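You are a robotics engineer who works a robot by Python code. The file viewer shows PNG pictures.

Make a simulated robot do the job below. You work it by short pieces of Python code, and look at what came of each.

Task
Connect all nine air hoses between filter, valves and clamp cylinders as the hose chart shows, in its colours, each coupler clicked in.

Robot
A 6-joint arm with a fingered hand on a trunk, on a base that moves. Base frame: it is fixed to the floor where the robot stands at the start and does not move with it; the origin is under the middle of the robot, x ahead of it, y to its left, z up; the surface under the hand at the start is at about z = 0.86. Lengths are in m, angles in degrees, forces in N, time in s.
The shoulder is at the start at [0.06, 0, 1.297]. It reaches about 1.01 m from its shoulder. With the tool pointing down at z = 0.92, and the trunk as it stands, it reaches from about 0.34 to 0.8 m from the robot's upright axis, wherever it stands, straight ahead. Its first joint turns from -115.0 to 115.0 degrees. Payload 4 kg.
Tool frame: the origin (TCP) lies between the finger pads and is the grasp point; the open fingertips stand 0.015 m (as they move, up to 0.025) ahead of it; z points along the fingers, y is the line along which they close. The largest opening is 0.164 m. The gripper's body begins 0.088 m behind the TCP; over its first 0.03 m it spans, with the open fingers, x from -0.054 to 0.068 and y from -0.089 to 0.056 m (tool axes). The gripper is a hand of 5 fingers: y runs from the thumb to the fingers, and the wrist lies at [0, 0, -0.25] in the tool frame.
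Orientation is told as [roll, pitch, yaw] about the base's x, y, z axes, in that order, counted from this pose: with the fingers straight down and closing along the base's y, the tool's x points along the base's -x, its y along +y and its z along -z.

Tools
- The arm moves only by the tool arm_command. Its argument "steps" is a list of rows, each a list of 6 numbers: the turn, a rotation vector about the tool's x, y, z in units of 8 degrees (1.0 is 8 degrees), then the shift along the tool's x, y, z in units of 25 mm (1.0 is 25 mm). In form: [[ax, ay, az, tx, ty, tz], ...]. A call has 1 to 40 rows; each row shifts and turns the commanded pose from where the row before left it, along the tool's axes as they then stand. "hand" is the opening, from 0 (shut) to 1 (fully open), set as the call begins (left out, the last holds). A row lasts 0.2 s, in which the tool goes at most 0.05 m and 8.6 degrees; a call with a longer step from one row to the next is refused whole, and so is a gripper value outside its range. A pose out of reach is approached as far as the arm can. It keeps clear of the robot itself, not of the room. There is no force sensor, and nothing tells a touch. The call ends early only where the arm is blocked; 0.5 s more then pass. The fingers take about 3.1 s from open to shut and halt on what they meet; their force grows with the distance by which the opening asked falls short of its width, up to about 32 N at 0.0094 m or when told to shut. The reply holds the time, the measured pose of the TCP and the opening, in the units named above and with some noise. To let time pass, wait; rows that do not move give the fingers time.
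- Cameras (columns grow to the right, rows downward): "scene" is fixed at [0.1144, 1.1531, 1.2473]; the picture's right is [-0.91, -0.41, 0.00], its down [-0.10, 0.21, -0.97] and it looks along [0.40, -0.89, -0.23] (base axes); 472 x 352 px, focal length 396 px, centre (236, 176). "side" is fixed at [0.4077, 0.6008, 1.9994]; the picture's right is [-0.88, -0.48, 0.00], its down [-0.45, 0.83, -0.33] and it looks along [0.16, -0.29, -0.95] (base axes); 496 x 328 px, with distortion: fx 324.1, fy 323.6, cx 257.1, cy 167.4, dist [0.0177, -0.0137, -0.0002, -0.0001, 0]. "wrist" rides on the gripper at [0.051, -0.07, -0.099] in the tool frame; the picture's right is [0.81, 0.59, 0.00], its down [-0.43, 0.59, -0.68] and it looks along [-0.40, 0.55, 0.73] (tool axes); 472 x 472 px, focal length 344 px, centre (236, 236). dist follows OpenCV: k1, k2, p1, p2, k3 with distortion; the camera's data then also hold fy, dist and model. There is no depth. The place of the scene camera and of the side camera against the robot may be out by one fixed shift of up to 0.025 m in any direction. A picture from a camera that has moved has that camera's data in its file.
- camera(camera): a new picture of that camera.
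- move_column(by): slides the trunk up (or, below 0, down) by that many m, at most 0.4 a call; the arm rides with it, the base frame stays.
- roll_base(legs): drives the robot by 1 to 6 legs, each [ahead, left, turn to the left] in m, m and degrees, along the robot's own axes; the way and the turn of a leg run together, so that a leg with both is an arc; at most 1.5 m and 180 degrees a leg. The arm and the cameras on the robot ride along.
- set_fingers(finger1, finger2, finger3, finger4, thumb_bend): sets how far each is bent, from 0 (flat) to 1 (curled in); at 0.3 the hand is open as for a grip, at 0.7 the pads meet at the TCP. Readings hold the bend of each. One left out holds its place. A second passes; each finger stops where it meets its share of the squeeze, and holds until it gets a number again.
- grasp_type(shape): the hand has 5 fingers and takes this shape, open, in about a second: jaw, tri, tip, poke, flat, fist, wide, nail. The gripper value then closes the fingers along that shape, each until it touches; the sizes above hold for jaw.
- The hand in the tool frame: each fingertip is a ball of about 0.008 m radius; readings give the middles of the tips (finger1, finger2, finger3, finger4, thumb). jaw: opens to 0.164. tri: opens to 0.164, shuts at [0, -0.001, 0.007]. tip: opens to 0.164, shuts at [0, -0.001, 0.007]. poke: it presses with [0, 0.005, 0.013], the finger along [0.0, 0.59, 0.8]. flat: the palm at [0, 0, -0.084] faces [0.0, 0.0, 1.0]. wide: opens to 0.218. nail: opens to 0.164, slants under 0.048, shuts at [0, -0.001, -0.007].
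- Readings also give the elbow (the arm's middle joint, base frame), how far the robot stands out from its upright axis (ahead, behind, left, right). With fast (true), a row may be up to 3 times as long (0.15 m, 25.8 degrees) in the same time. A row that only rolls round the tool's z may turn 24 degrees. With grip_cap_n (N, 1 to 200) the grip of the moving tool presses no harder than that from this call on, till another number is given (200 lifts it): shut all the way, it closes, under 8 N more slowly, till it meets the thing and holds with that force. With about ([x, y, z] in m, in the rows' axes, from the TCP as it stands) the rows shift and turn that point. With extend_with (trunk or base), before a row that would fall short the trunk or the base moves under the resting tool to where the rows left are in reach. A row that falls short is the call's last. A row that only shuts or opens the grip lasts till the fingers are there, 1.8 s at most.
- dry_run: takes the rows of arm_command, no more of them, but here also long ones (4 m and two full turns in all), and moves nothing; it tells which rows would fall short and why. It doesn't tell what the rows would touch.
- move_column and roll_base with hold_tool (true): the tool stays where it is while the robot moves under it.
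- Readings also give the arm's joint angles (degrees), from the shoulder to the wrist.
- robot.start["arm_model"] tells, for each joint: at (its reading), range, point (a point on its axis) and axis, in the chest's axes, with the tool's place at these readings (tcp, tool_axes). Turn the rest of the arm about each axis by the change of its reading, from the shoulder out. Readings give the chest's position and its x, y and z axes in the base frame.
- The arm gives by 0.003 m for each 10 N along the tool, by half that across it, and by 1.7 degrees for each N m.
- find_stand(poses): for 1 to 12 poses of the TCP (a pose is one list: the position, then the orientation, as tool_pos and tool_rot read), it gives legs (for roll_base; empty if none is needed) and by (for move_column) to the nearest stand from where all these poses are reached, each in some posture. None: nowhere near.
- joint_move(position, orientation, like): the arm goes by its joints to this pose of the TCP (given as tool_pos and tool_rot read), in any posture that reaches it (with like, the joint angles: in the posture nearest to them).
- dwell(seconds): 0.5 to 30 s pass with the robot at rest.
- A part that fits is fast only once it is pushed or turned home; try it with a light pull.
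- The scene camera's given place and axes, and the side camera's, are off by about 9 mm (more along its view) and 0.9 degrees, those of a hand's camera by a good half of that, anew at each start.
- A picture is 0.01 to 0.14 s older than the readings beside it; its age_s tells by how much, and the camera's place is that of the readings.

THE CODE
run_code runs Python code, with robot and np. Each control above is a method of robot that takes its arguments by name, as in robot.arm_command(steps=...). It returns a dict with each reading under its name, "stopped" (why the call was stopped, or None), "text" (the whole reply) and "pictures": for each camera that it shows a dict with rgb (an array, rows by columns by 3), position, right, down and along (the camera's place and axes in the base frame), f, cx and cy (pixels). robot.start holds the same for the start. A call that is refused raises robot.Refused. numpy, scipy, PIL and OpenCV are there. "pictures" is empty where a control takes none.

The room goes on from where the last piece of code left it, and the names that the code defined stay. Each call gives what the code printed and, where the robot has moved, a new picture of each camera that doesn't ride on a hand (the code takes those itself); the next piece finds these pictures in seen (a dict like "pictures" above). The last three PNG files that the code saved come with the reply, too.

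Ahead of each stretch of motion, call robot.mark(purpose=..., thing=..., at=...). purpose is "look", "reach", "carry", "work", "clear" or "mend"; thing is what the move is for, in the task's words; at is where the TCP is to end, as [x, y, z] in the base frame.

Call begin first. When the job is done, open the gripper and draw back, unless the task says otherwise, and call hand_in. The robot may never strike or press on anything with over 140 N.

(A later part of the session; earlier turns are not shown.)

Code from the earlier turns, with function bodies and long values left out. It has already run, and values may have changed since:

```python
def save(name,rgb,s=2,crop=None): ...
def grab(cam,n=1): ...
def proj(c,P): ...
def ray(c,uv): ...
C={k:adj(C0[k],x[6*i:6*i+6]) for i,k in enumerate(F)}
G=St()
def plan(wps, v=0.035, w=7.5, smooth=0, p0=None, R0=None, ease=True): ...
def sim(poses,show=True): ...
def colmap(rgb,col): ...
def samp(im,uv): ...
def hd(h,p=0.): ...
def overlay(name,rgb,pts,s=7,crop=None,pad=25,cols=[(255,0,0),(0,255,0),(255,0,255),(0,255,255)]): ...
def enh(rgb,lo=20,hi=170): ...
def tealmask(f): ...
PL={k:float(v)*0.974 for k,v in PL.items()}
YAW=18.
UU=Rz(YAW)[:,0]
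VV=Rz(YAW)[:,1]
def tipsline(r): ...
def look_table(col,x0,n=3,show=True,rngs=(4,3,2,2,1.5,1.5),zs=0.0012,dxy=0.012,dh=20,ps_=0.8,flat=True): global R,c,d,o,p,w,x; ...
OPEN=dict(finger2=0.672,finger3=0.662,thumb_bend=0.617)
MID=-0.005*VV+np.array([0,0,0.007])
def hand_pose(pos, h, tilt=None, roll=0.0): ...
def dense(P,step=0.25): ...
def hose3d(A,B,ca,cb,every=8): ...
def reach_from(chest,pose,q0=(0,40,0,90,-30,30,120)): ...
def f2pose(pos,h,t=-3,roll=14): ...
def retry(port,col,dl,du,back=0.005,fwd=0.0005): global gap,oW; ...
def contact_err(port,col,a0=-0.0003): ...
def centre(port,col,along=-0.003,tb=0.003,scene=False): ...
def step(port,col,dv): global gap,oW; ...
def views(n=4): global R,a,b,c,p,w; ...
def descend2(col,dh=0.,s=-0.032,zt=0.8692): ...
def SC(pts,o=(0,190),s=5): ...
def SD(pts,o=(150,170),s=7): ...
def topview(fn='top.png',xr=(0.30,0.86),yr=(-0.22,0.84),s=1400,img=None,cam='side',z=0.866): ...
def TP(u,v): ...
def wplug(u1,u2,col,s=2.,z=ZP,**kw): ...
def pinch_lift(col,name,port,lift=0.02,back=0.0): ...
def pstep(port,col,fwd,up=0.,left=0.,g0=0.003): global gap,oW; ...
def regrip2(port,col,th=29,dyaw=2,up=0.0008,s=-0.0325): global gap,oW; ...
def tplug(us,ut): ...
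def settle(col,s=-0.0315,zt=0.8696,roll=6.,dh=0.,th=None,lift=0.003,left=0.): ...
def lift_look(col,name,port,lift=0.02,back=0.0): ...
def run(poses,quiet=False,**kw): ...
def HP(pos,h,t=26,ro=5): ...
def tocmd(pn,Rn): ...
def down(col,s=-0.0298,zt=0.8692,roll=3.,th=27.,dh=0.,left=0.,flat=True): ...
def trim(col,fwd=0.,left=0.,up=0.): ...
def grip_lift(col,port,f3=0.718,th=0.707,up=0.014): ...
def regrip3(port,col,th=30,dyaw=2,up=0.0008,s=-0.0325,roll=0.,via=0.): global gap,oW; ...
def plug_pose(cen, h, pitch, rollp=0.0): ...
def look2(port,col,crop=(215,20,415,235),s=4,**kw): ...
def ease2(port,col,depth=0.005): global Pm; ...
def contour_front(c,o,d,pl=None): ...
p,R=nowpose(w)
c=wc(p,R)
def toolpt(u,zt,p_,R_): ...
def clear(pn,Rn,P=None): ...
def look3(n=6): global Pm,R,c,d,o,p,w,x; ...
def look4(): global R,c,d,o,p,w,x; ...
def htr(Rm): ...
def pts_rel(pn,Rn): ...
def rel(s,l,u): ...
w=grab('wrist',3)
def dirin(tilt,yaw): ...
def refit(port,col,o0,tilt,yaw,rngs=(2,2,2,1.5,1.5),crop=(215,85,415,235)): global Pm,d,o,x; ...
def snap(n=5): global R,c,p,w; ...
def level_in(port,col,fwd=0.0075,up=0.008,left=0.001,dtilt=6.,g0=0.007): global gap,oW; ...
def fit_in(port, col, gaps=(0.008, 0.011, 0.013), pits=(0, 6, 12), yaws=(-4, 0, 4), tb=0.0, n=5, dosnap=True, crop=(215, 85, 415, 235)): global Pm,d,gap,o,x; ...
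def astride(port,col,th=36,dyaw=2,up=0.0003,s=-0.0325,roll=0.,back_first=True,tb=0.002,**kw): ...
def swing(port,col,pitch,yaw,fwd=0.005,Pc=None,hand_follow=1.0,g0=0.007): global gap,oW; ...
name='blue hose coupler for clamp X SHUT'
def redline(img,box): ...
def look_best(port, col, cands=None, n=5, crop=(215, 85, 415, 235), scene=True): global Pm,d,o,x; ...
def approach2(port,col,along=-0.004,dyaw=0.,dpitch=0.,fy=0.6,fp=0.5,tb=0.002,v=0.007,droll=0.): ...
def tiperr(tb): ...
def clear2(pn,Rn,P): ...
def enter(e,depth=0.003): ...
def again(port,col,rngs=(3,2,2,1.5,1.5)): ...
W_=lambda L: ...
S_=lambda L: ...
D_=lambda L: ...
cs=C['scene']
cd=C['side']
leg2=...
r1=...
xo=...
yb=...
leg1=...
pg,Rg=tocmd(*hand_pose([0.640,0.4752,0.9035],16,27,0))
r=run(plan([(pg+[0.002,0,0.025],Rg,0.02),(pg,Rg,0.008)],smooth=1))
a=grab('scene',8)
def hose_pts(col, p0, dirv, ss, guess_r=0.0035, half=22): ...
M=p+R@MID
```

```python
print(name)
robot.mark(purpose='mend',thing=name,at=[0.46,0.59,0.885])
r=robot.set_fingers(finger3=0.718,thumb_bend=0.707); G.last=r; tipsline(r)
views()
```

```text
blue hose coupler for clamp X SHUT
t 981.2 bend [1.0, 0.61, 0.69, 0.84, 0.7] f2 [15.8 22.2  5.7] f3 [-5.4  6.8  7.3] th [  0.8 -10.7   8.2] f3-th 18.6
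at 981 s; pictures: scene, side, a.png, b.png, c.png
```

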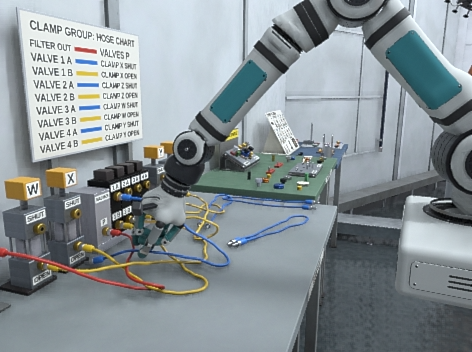

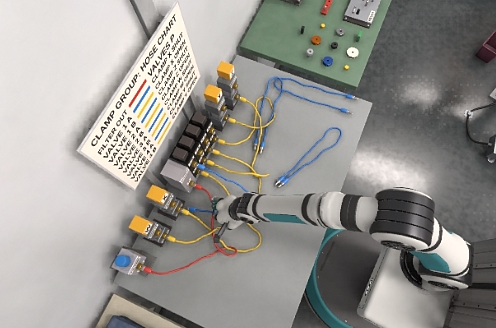

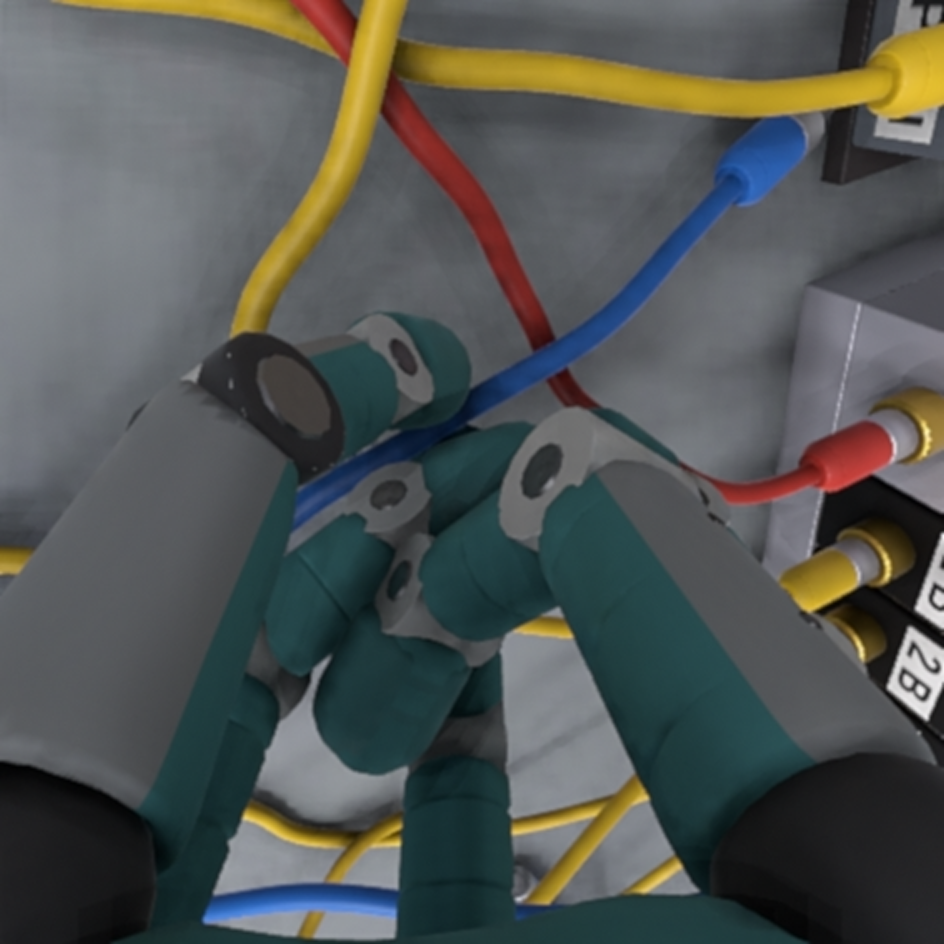

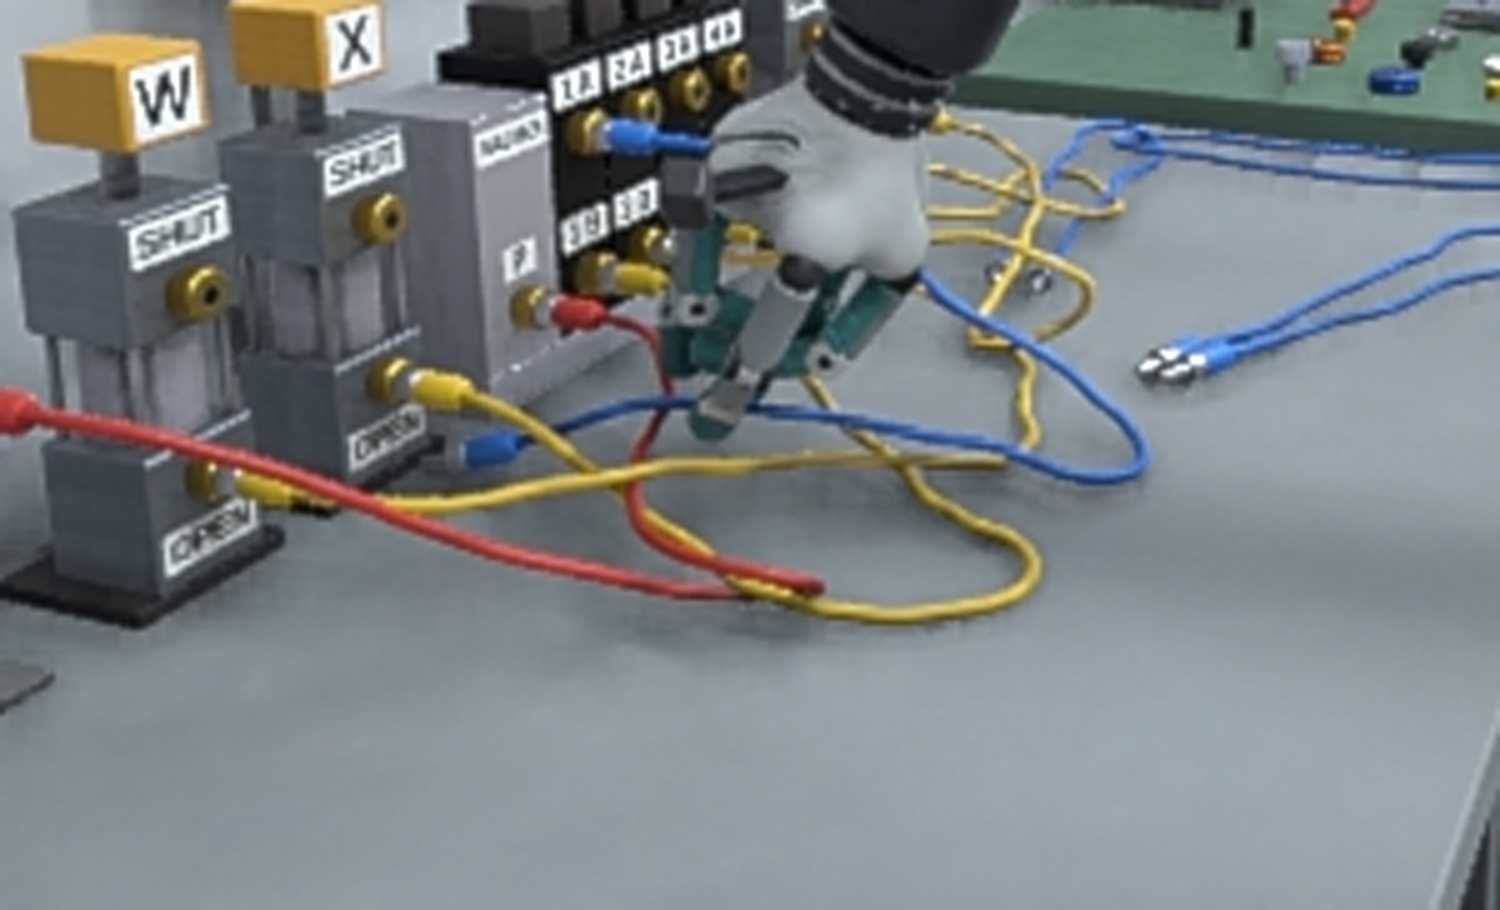

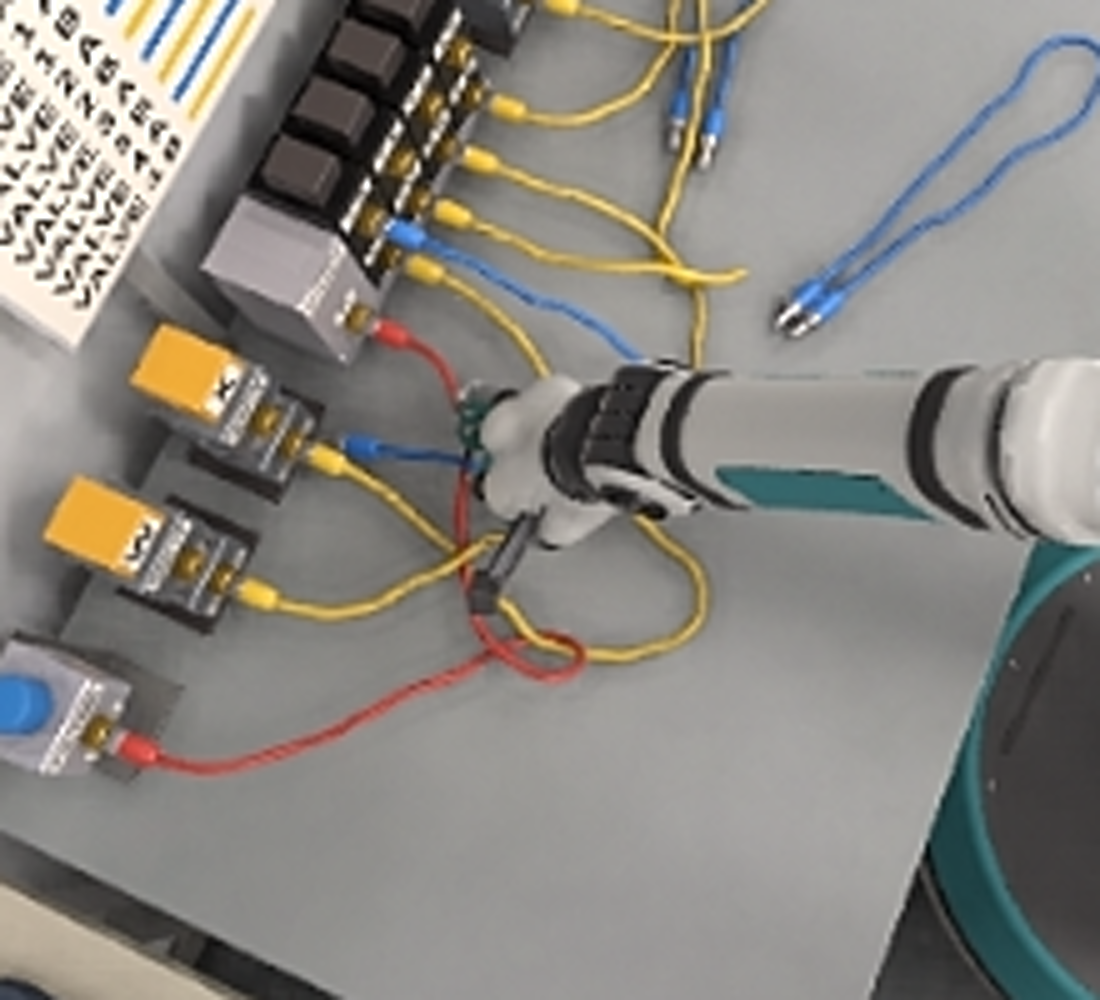

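```python
ps=plan([hand_pose([0.605,0.467,0.915],16,27,0)+(0.018,),hand_pose([0.575,0.475,0.965],24,30,0),hand_pose([0.555,0.50,0.985],38,30,0)],v=0.024,w=6,smooth=1.5)
sim(ps); r=run(ps); tipsline(r); views()
```

```text
rows 9 min [-13.  15.   0. 108.   5.  13.  15.] max [-13.  31.   0. 120.  36.  21.  65.] end [-13.  15.   0. 120.  36.  21.  15.] err 0.0 maxstep 9.9
t 983.7 stopped None pos [0.5585, 0.4978, 0.9918] err mm [ 4.1 -1.6 -0.8] deg [0.3 0.1 0. ] q [-12.1, 15.2, 0.0, 119.8, 37.4, 21.5, 14.0]
t 983.7 bend [1.0, 0.61, 0.69, 0.84, 0.7] f2 [15.8 22.2  5.7] f3 [-5.3  8.2  6.5] th [  0.  -11.3   7.2] f3-th 20.2
at 984 s; pictures: scene, side, a.png, b.png, c.png
```

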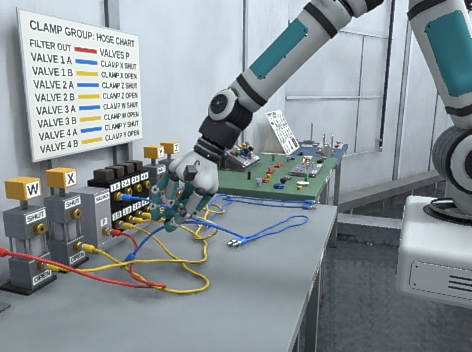

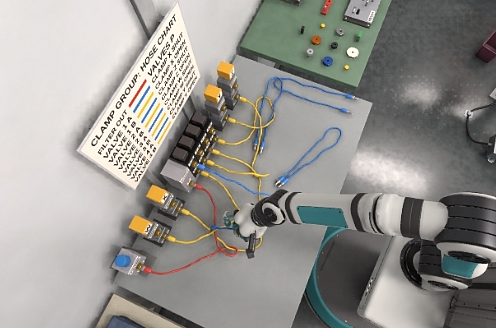

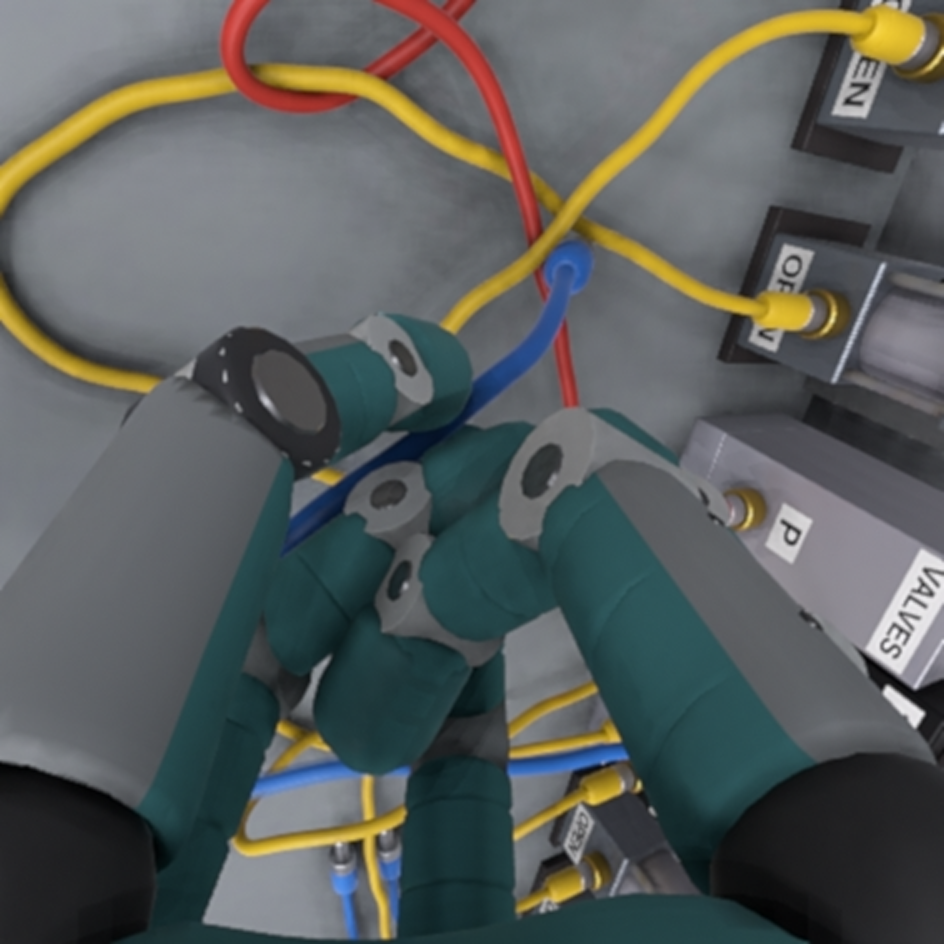

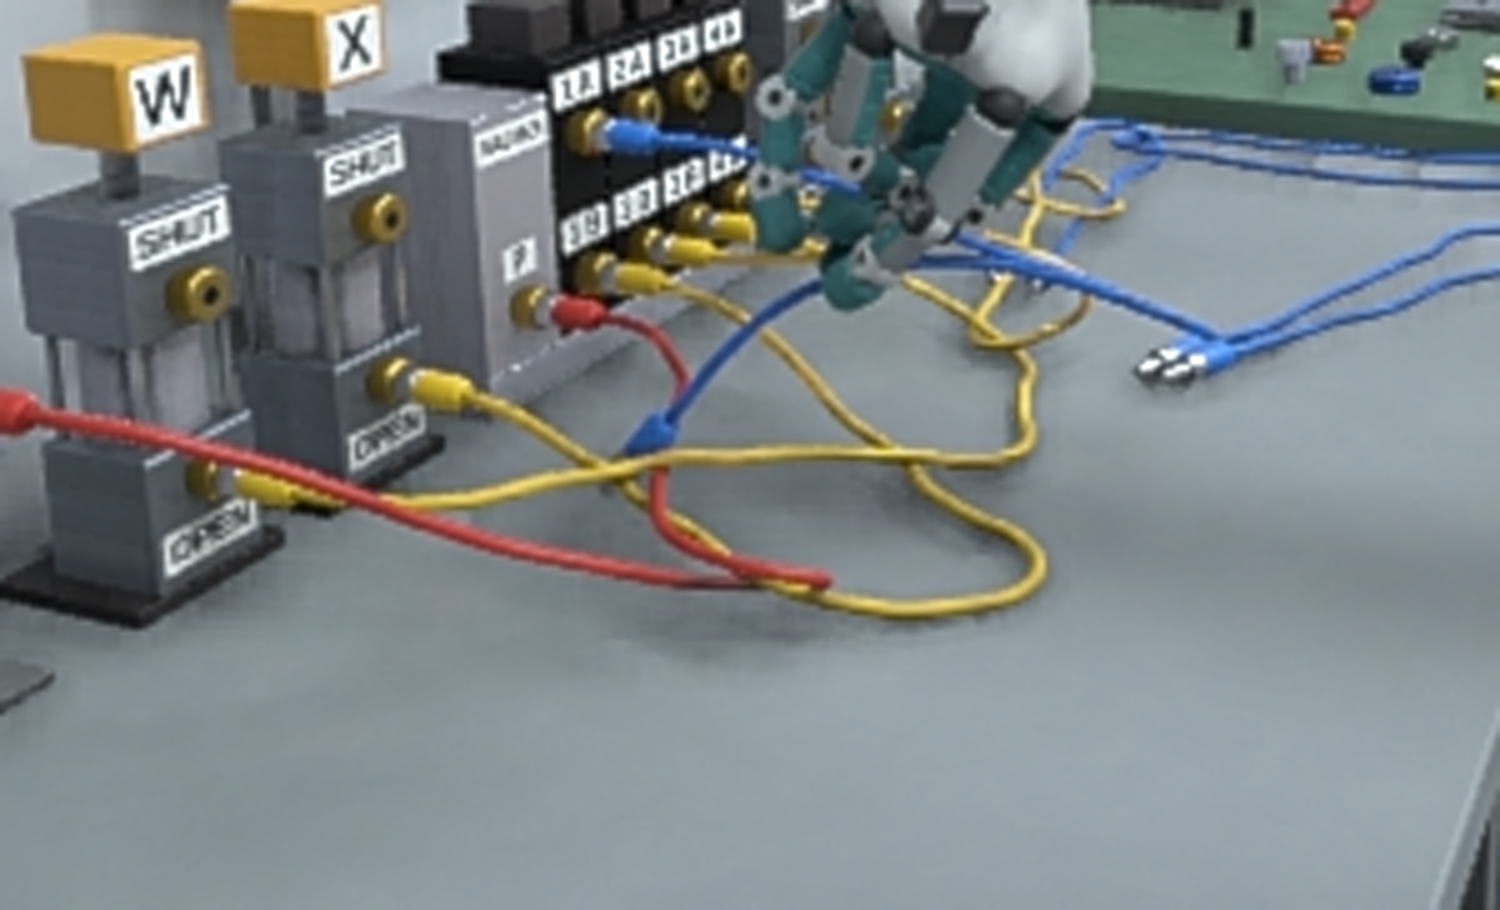

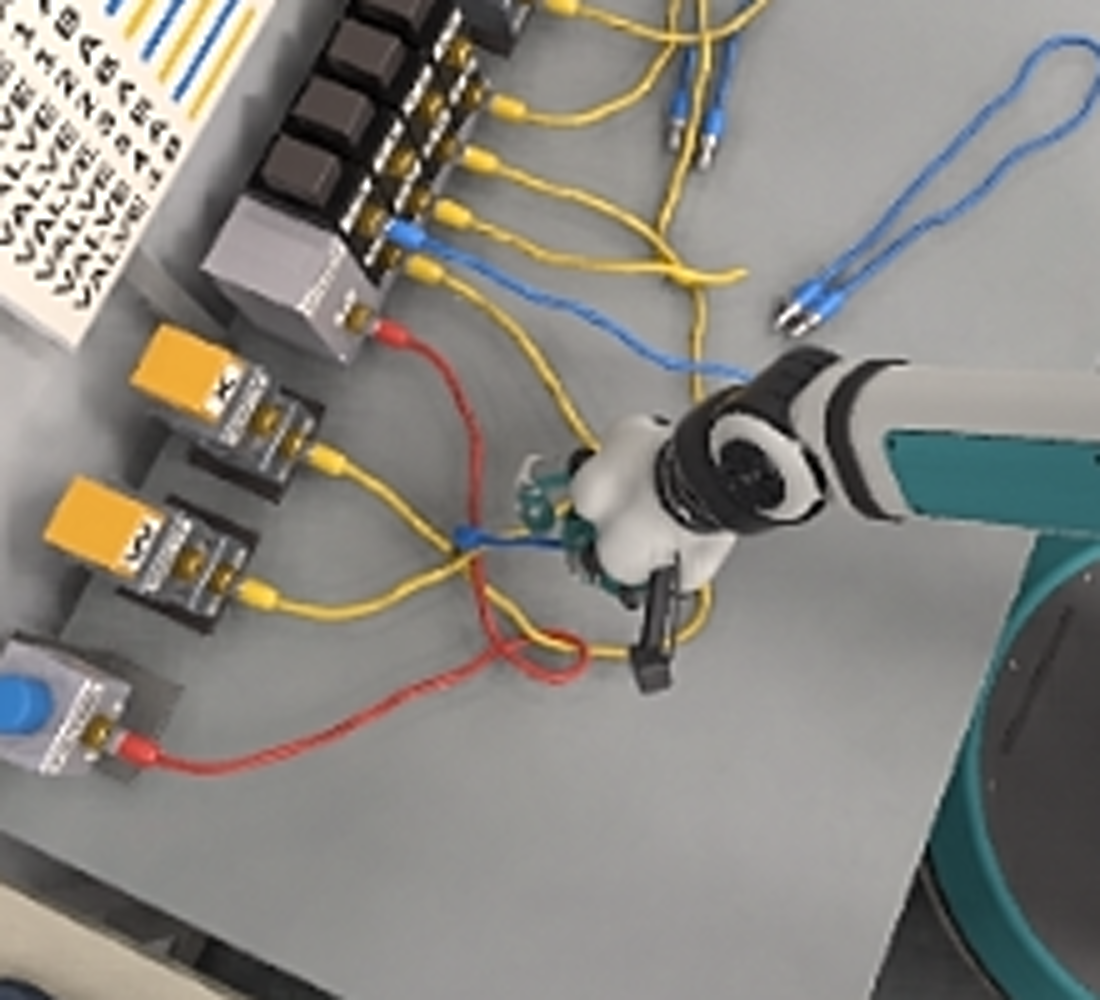

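```python
ps=plan([hand_pose([0.535,0.485,1.02],38,30,0)+(0.02,),hand_pose([0.515,0.51,1.05],50,30,0),hand_pose([0.465,0.60,1.04],76,29,0),hand_pose([0.452,0.635,1.0],82,27,0)],v=0.028,w=7,smooth=1.5)
sim(ps); r=run(ps); tipsline(r); views()
```

```text
rows 12 min [-25.   6.   0. 117.  33.  22. -12.] max [-11.  15.   0. 122.  37.  41.  18.] end [-25.  15.   0. 117.  37.  39. -12.] err 0.0 maxstep 5.1
t 986.9 stopped None pos [0.4542, 0.6327, 1.0074] err mm [ 2.1 -1.9 -0.2] deg [ 0.  -0.   0.1] q [-25.0, 14.7, 0.0, 116.8, 37.4, 38.9, -12.6]
t 986.9 bend [1.0, 0.61, 0.69, 0.84, 0.7] f2 [15.8 22.2  5.7] f3 [-5.3  8.2  6.5] th [  0.  -11.3   7.2] f3-th 20.2
at 988 s; pictures: scene, side, a.png, b.png, c.png
```

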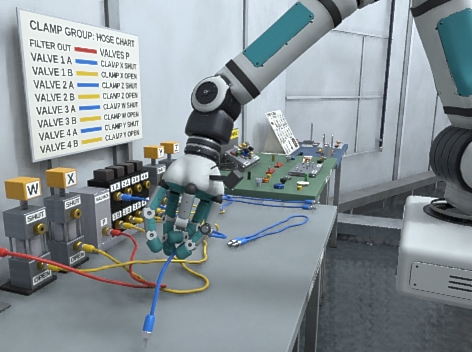

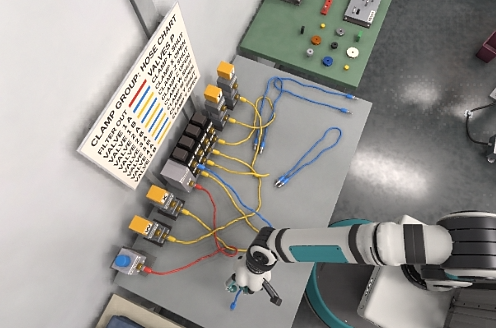

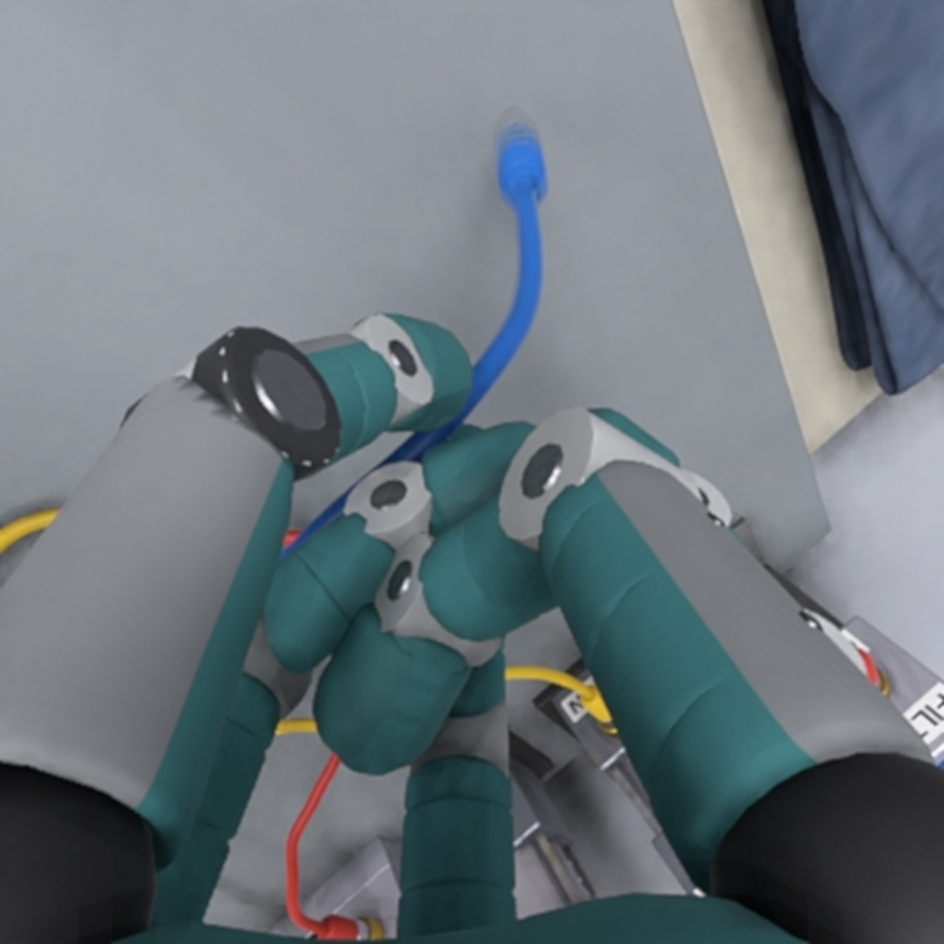

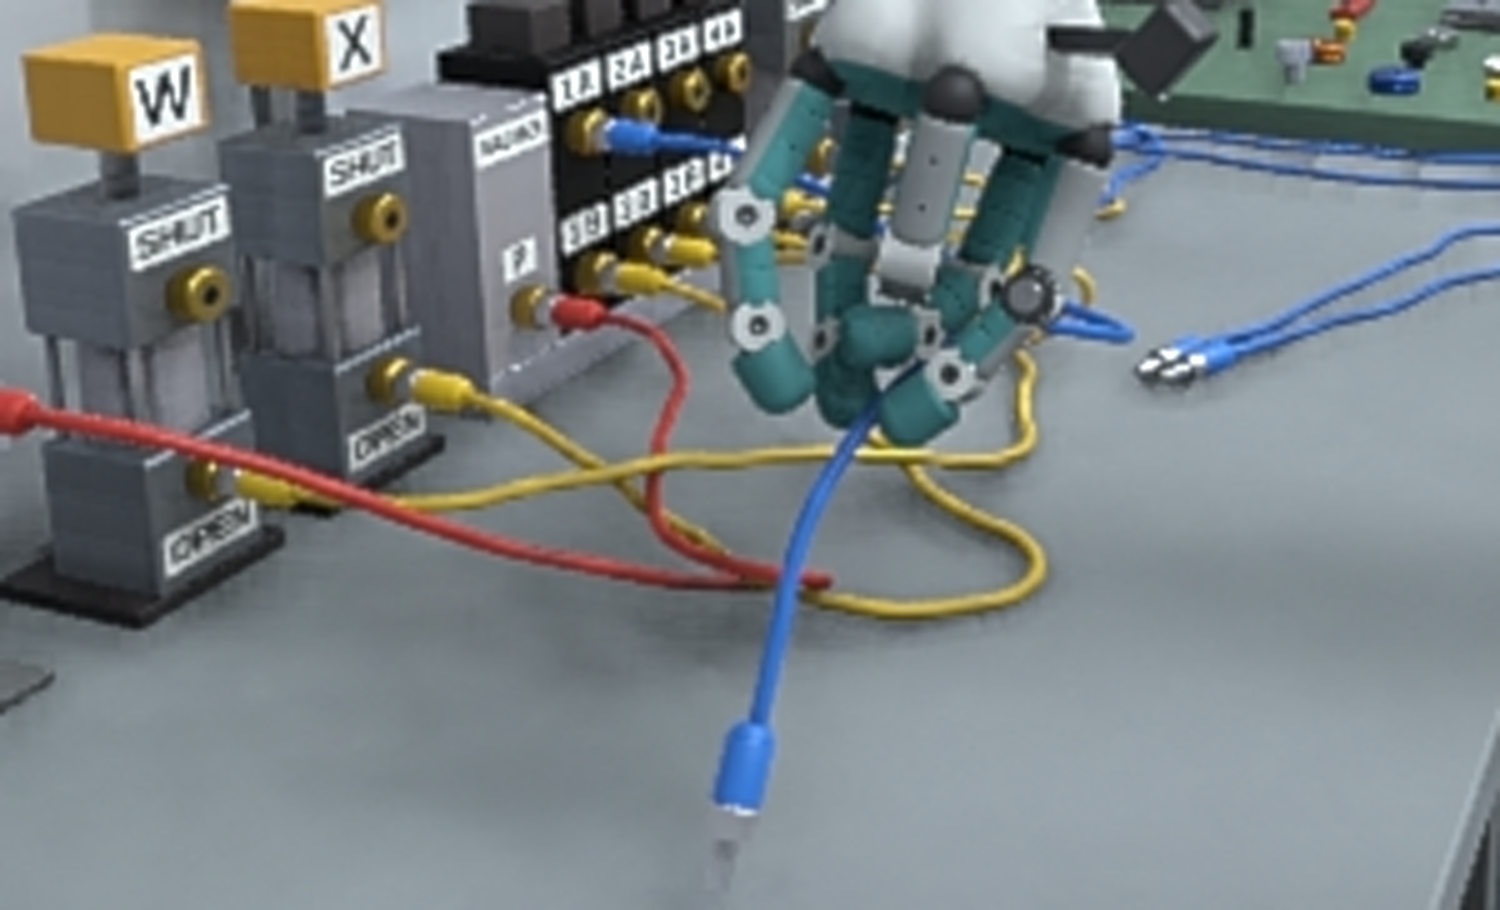

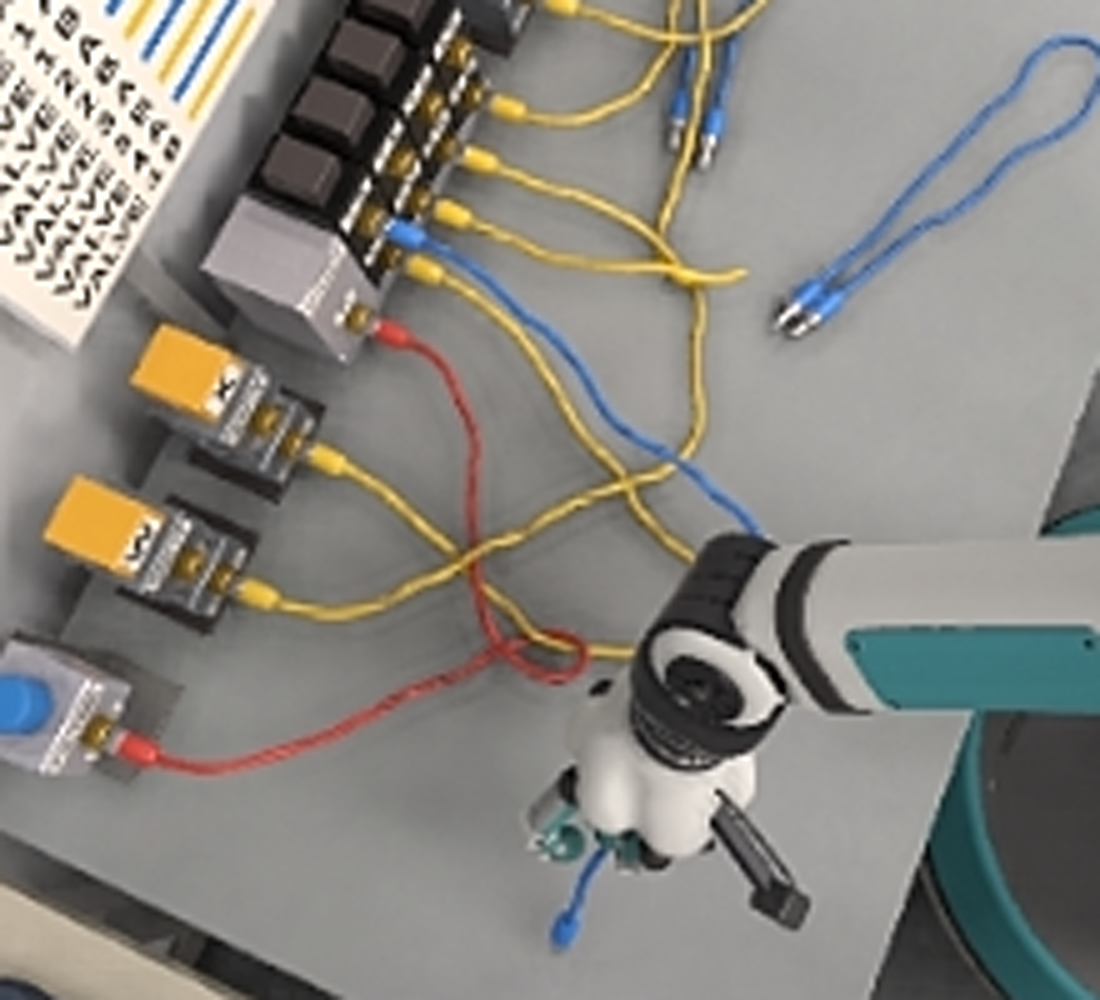

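```python
ps=plan([hand_pose([0.449,0.625,0.96],82,27,0),hand_pose([0.442,0.590,0.905],82,27,2),hand_pose([0.441,0.584,0.884],82,27,3)+(0.012,)],v=0.022,w=7,smooth=1.5)
sim(ps); r=run(ps); tipsline(r); views()
```

```text
rows 9 min [-25.  15.   0. 117.  38.  33. -35.] max [-19.  26.   0. 122.  52.  38. -13.] end [-19.  26.   0. 122.  52.  33. -35.] err 0.0 maxstep 3.9
t 990.0 stopped None pos [0.445, 0.5826, 0.89] err mm [ 3.5 -0.9 -1.6] deg [ 0.3 -0.  -0.2] q [-18.7, 26.2, 0.0, 122.0, 52.9, 32.4, -36.1]
t 990.0 bend [1.0, 0.61, 0.69, 0.84, 0.7] f2 [15.8 22.2  5.7] f3 [-5.3  8.2  6.5] th [  0.  -11.3   7.2] f3-th 20.2
at 990 s; pictures: scene, side, a.png, b.png, c.png
```

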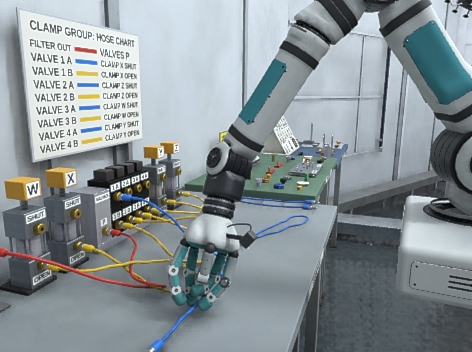

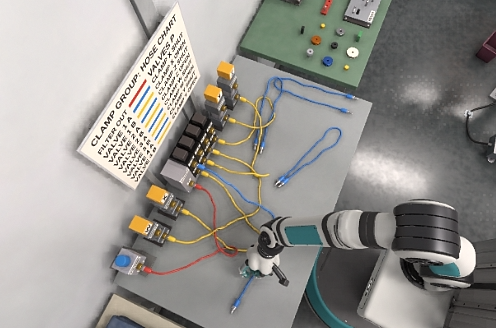

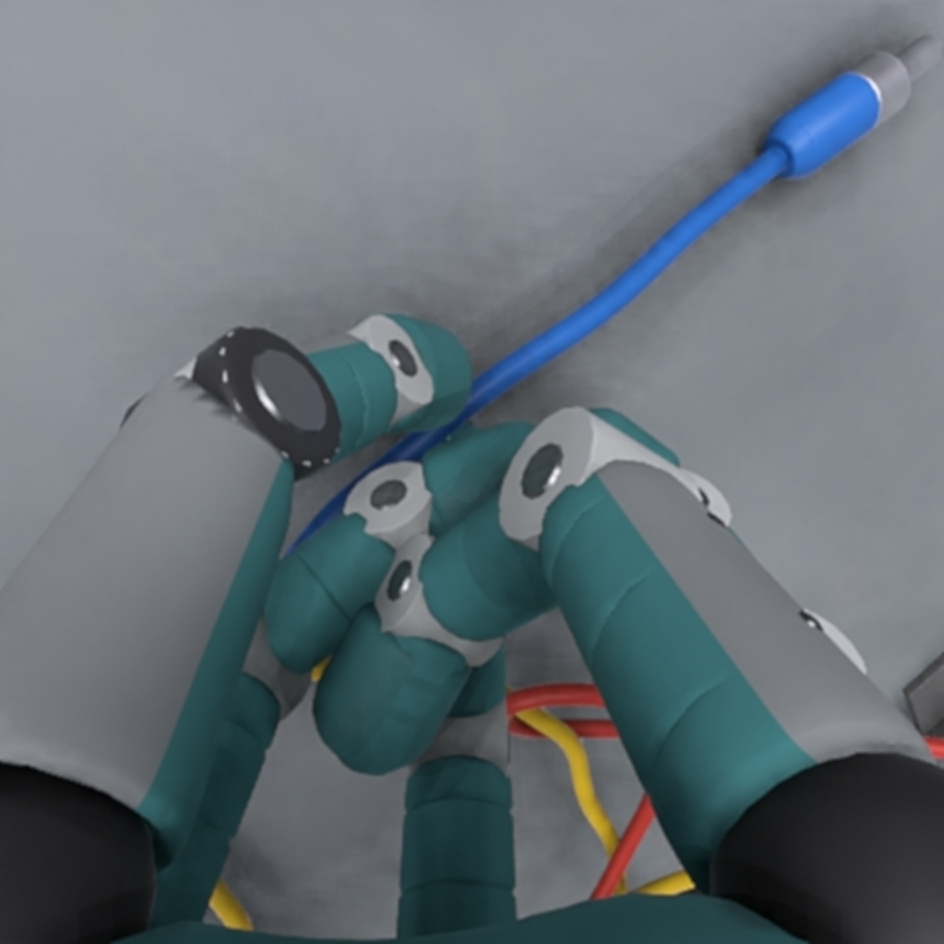

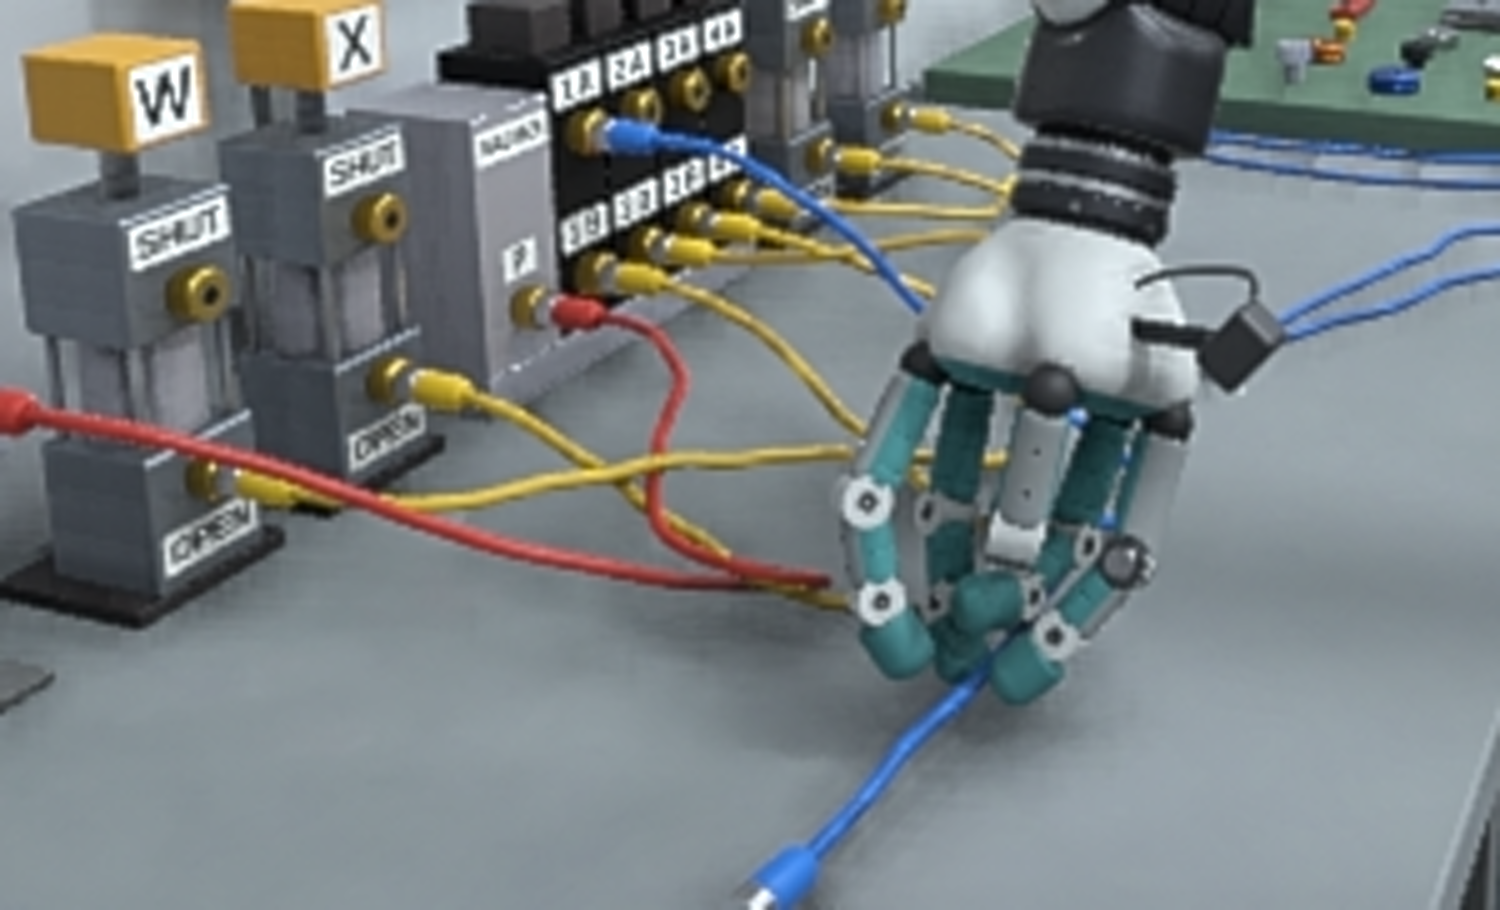

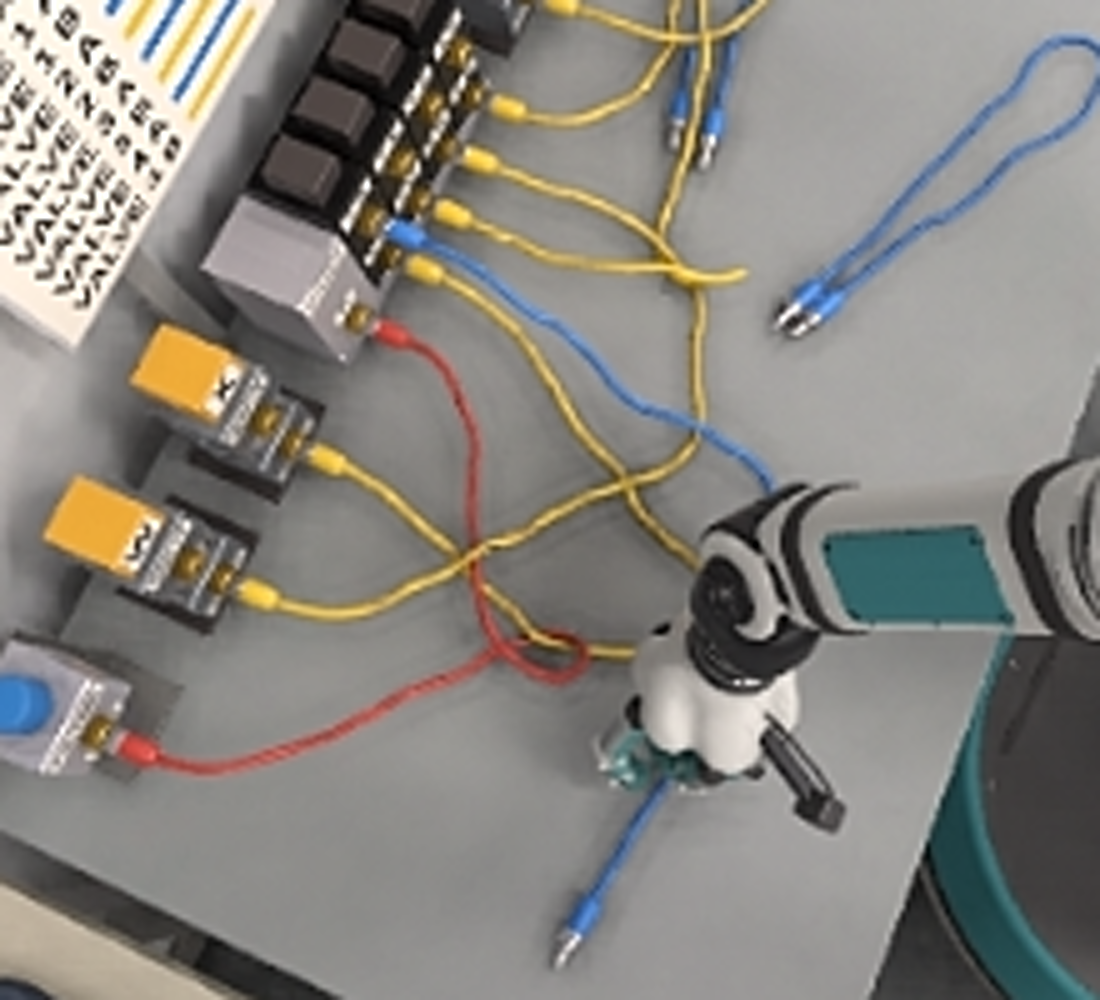

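```python
r=robot.set_fingers(finger3=OPEN['finger3'],thumb_bend=OPEN['thumb_bend']); G.last=r; tipsline(r)
topview(xr=(0.33,0.63),yr=(0.50,0.82),s=3000); snap(); save('a.png',w['rgb'],2)
print(PL, YAW, UU, VV)
```

```text
t 991.3 bend [1.0, 0.61, 0.66, 0.84, 0.66] f2 [15.8 22.2  5.7] f3 [-9.3 12.8  6.1] th [ -0.1 -14.5   6.3] f3-th 28.8
{'rs': 0.007305, 'rc': 0.007345552427323551, 'rn': 0.0038068837461466332, 's_rear': -0.023124911272334275, 'r_rear': 0.00489588500341781, 's_ch': -0.018970798189509343, 's_col': 0.009061062655040877, 's_tip': 0.02393229854170372} 18.0 [0.95105652 0.30901699 0.        ] [-0.30901699  0.95105652  0.        ]
at 991 s; pictures: scene, side, top.png, a.png
```

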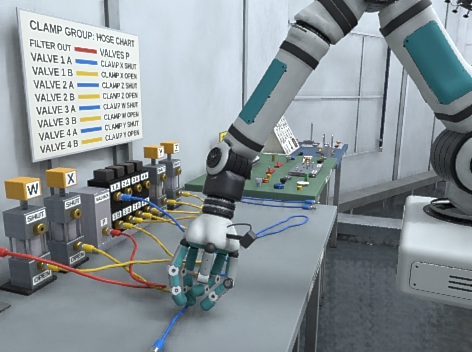

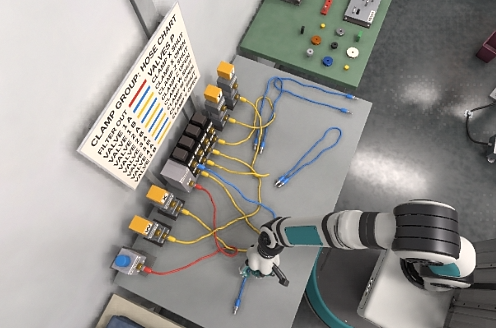

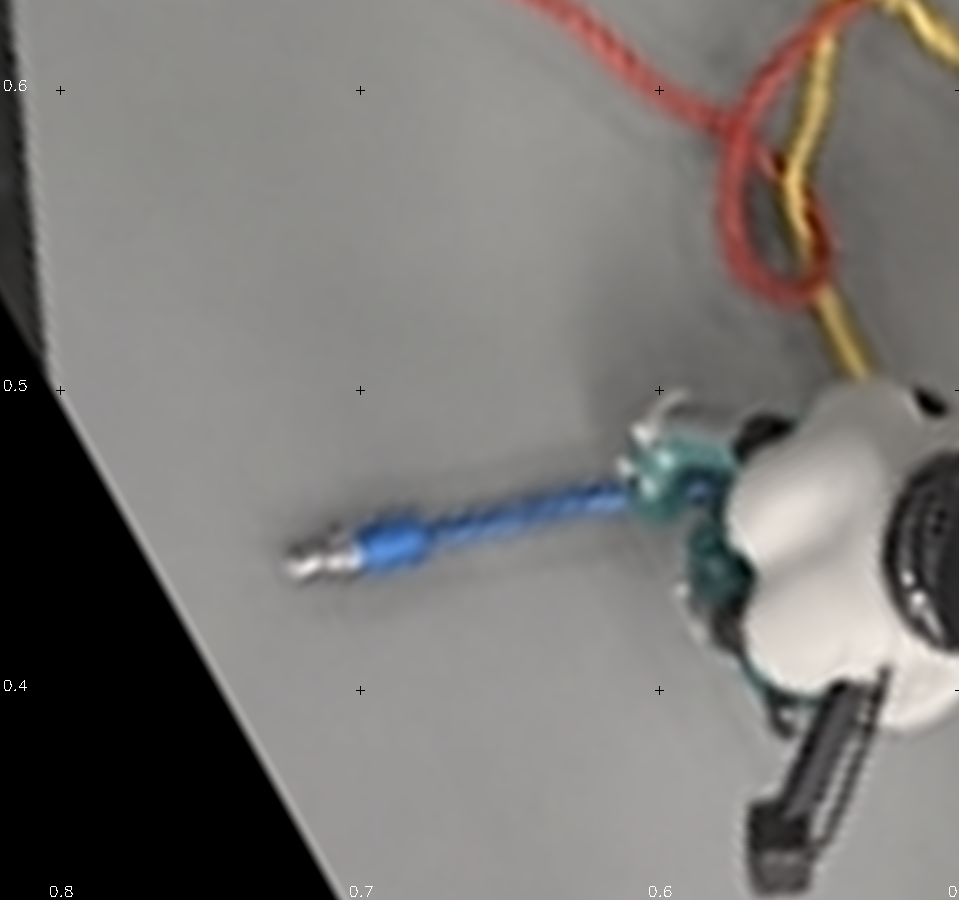

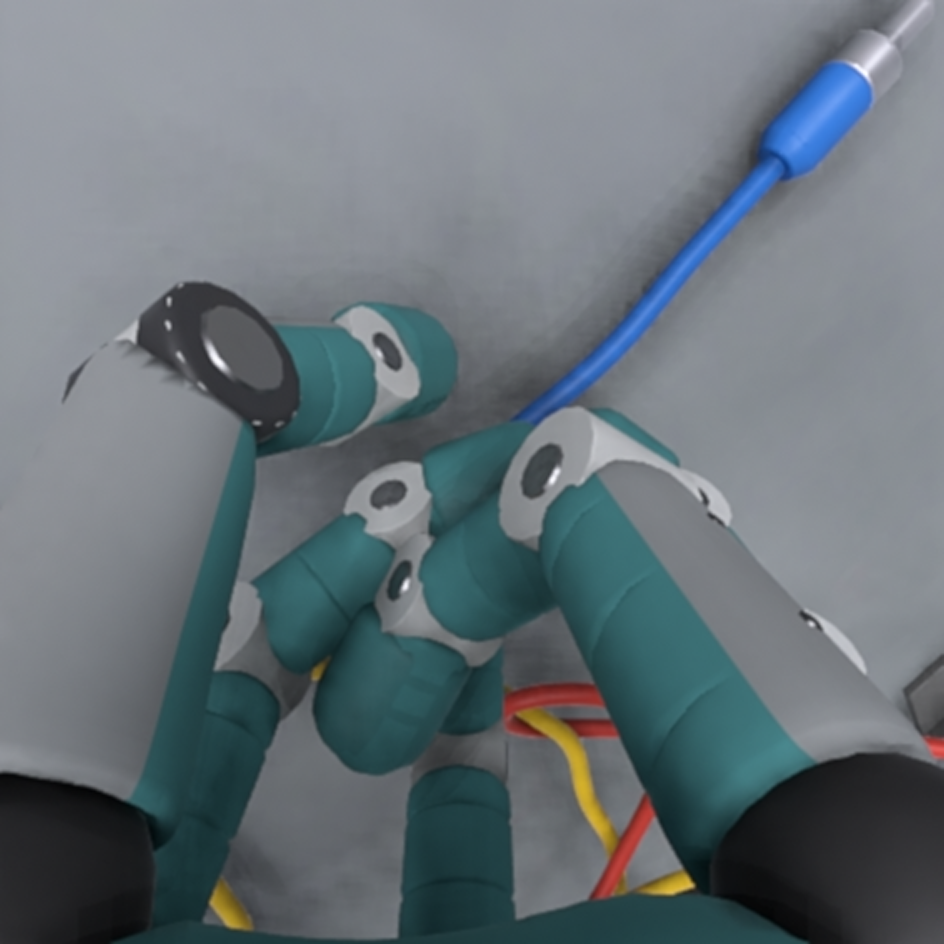

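```python
xx=tplug((395,545),(290,565)); print(xx)
robot.mark(purpose='reach',thing=name,at=[float(v) for v in xx[:3]-0.03*hd(xx[3])])
h=xx[3]-2
ps=plan([hand_pose([0.445,0.595,0.902],85,27,3),hand_pose([0.449,0.635,0.902],93,27,3),hand_pose(xx[:3]-0.034*hd(h)+[0,0,0.022],h,27,3)],v=0.02,w=6,smooth=1)
sim(ps); r=run(ps); tipsline(r)
look_table('b',xx,dxy=0.010,dh=16,zs=0.002,ps_=3); topview(xr=(0.33,0.63),yr=(0.40,0.82),s=2200)
```

```text
[  0.44618154   0.69963023   0.8685479  100.78429787   0.        ]
rows 6 min [-27.  26.   0. 108.  43.  34. -34.] max [-20.  33.   0. 121.  50.  41. -32.] end [-27.  33.   0. 108.  43.  41. -33.] err 0.0 maxstep 3.1
t 992.9 stopped None pos [0.4544, 0.6648, 0.8972] err mm [ 2.4 -0.9 -1. ] deg [-0.1  0.  -0.1] q [-26.4, 33.3, 0.0, 107.7, 42.4, 41.2, -32.7]
t 992.9 bend [1.0, 0.61, 0.66, 0.84, 0.66] f2 [15.8 22.2  5.7] f3 [-9.3 12.8  6.1] th [ -0.4 -15.4   6.3] f3-th 29.6
off [ 2.7  0.4 -1.1] fit [0.448  0.7058 0.8685] [102.8   0.3] {'s': (28, -0.02), 'f': (15, 0.02), 'h': (8, 0.14), 'c': (13, -0.23), 'n': (14, -0.04), 'e': (10, 0.02), 't': (7, 0.22)} sd [0.16 0.21 0.35 0.28 0.49]
a.png crop (90, 20, 400, 300) s 3
at 993 s; pictures: scene, side, a.png, top.png
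```

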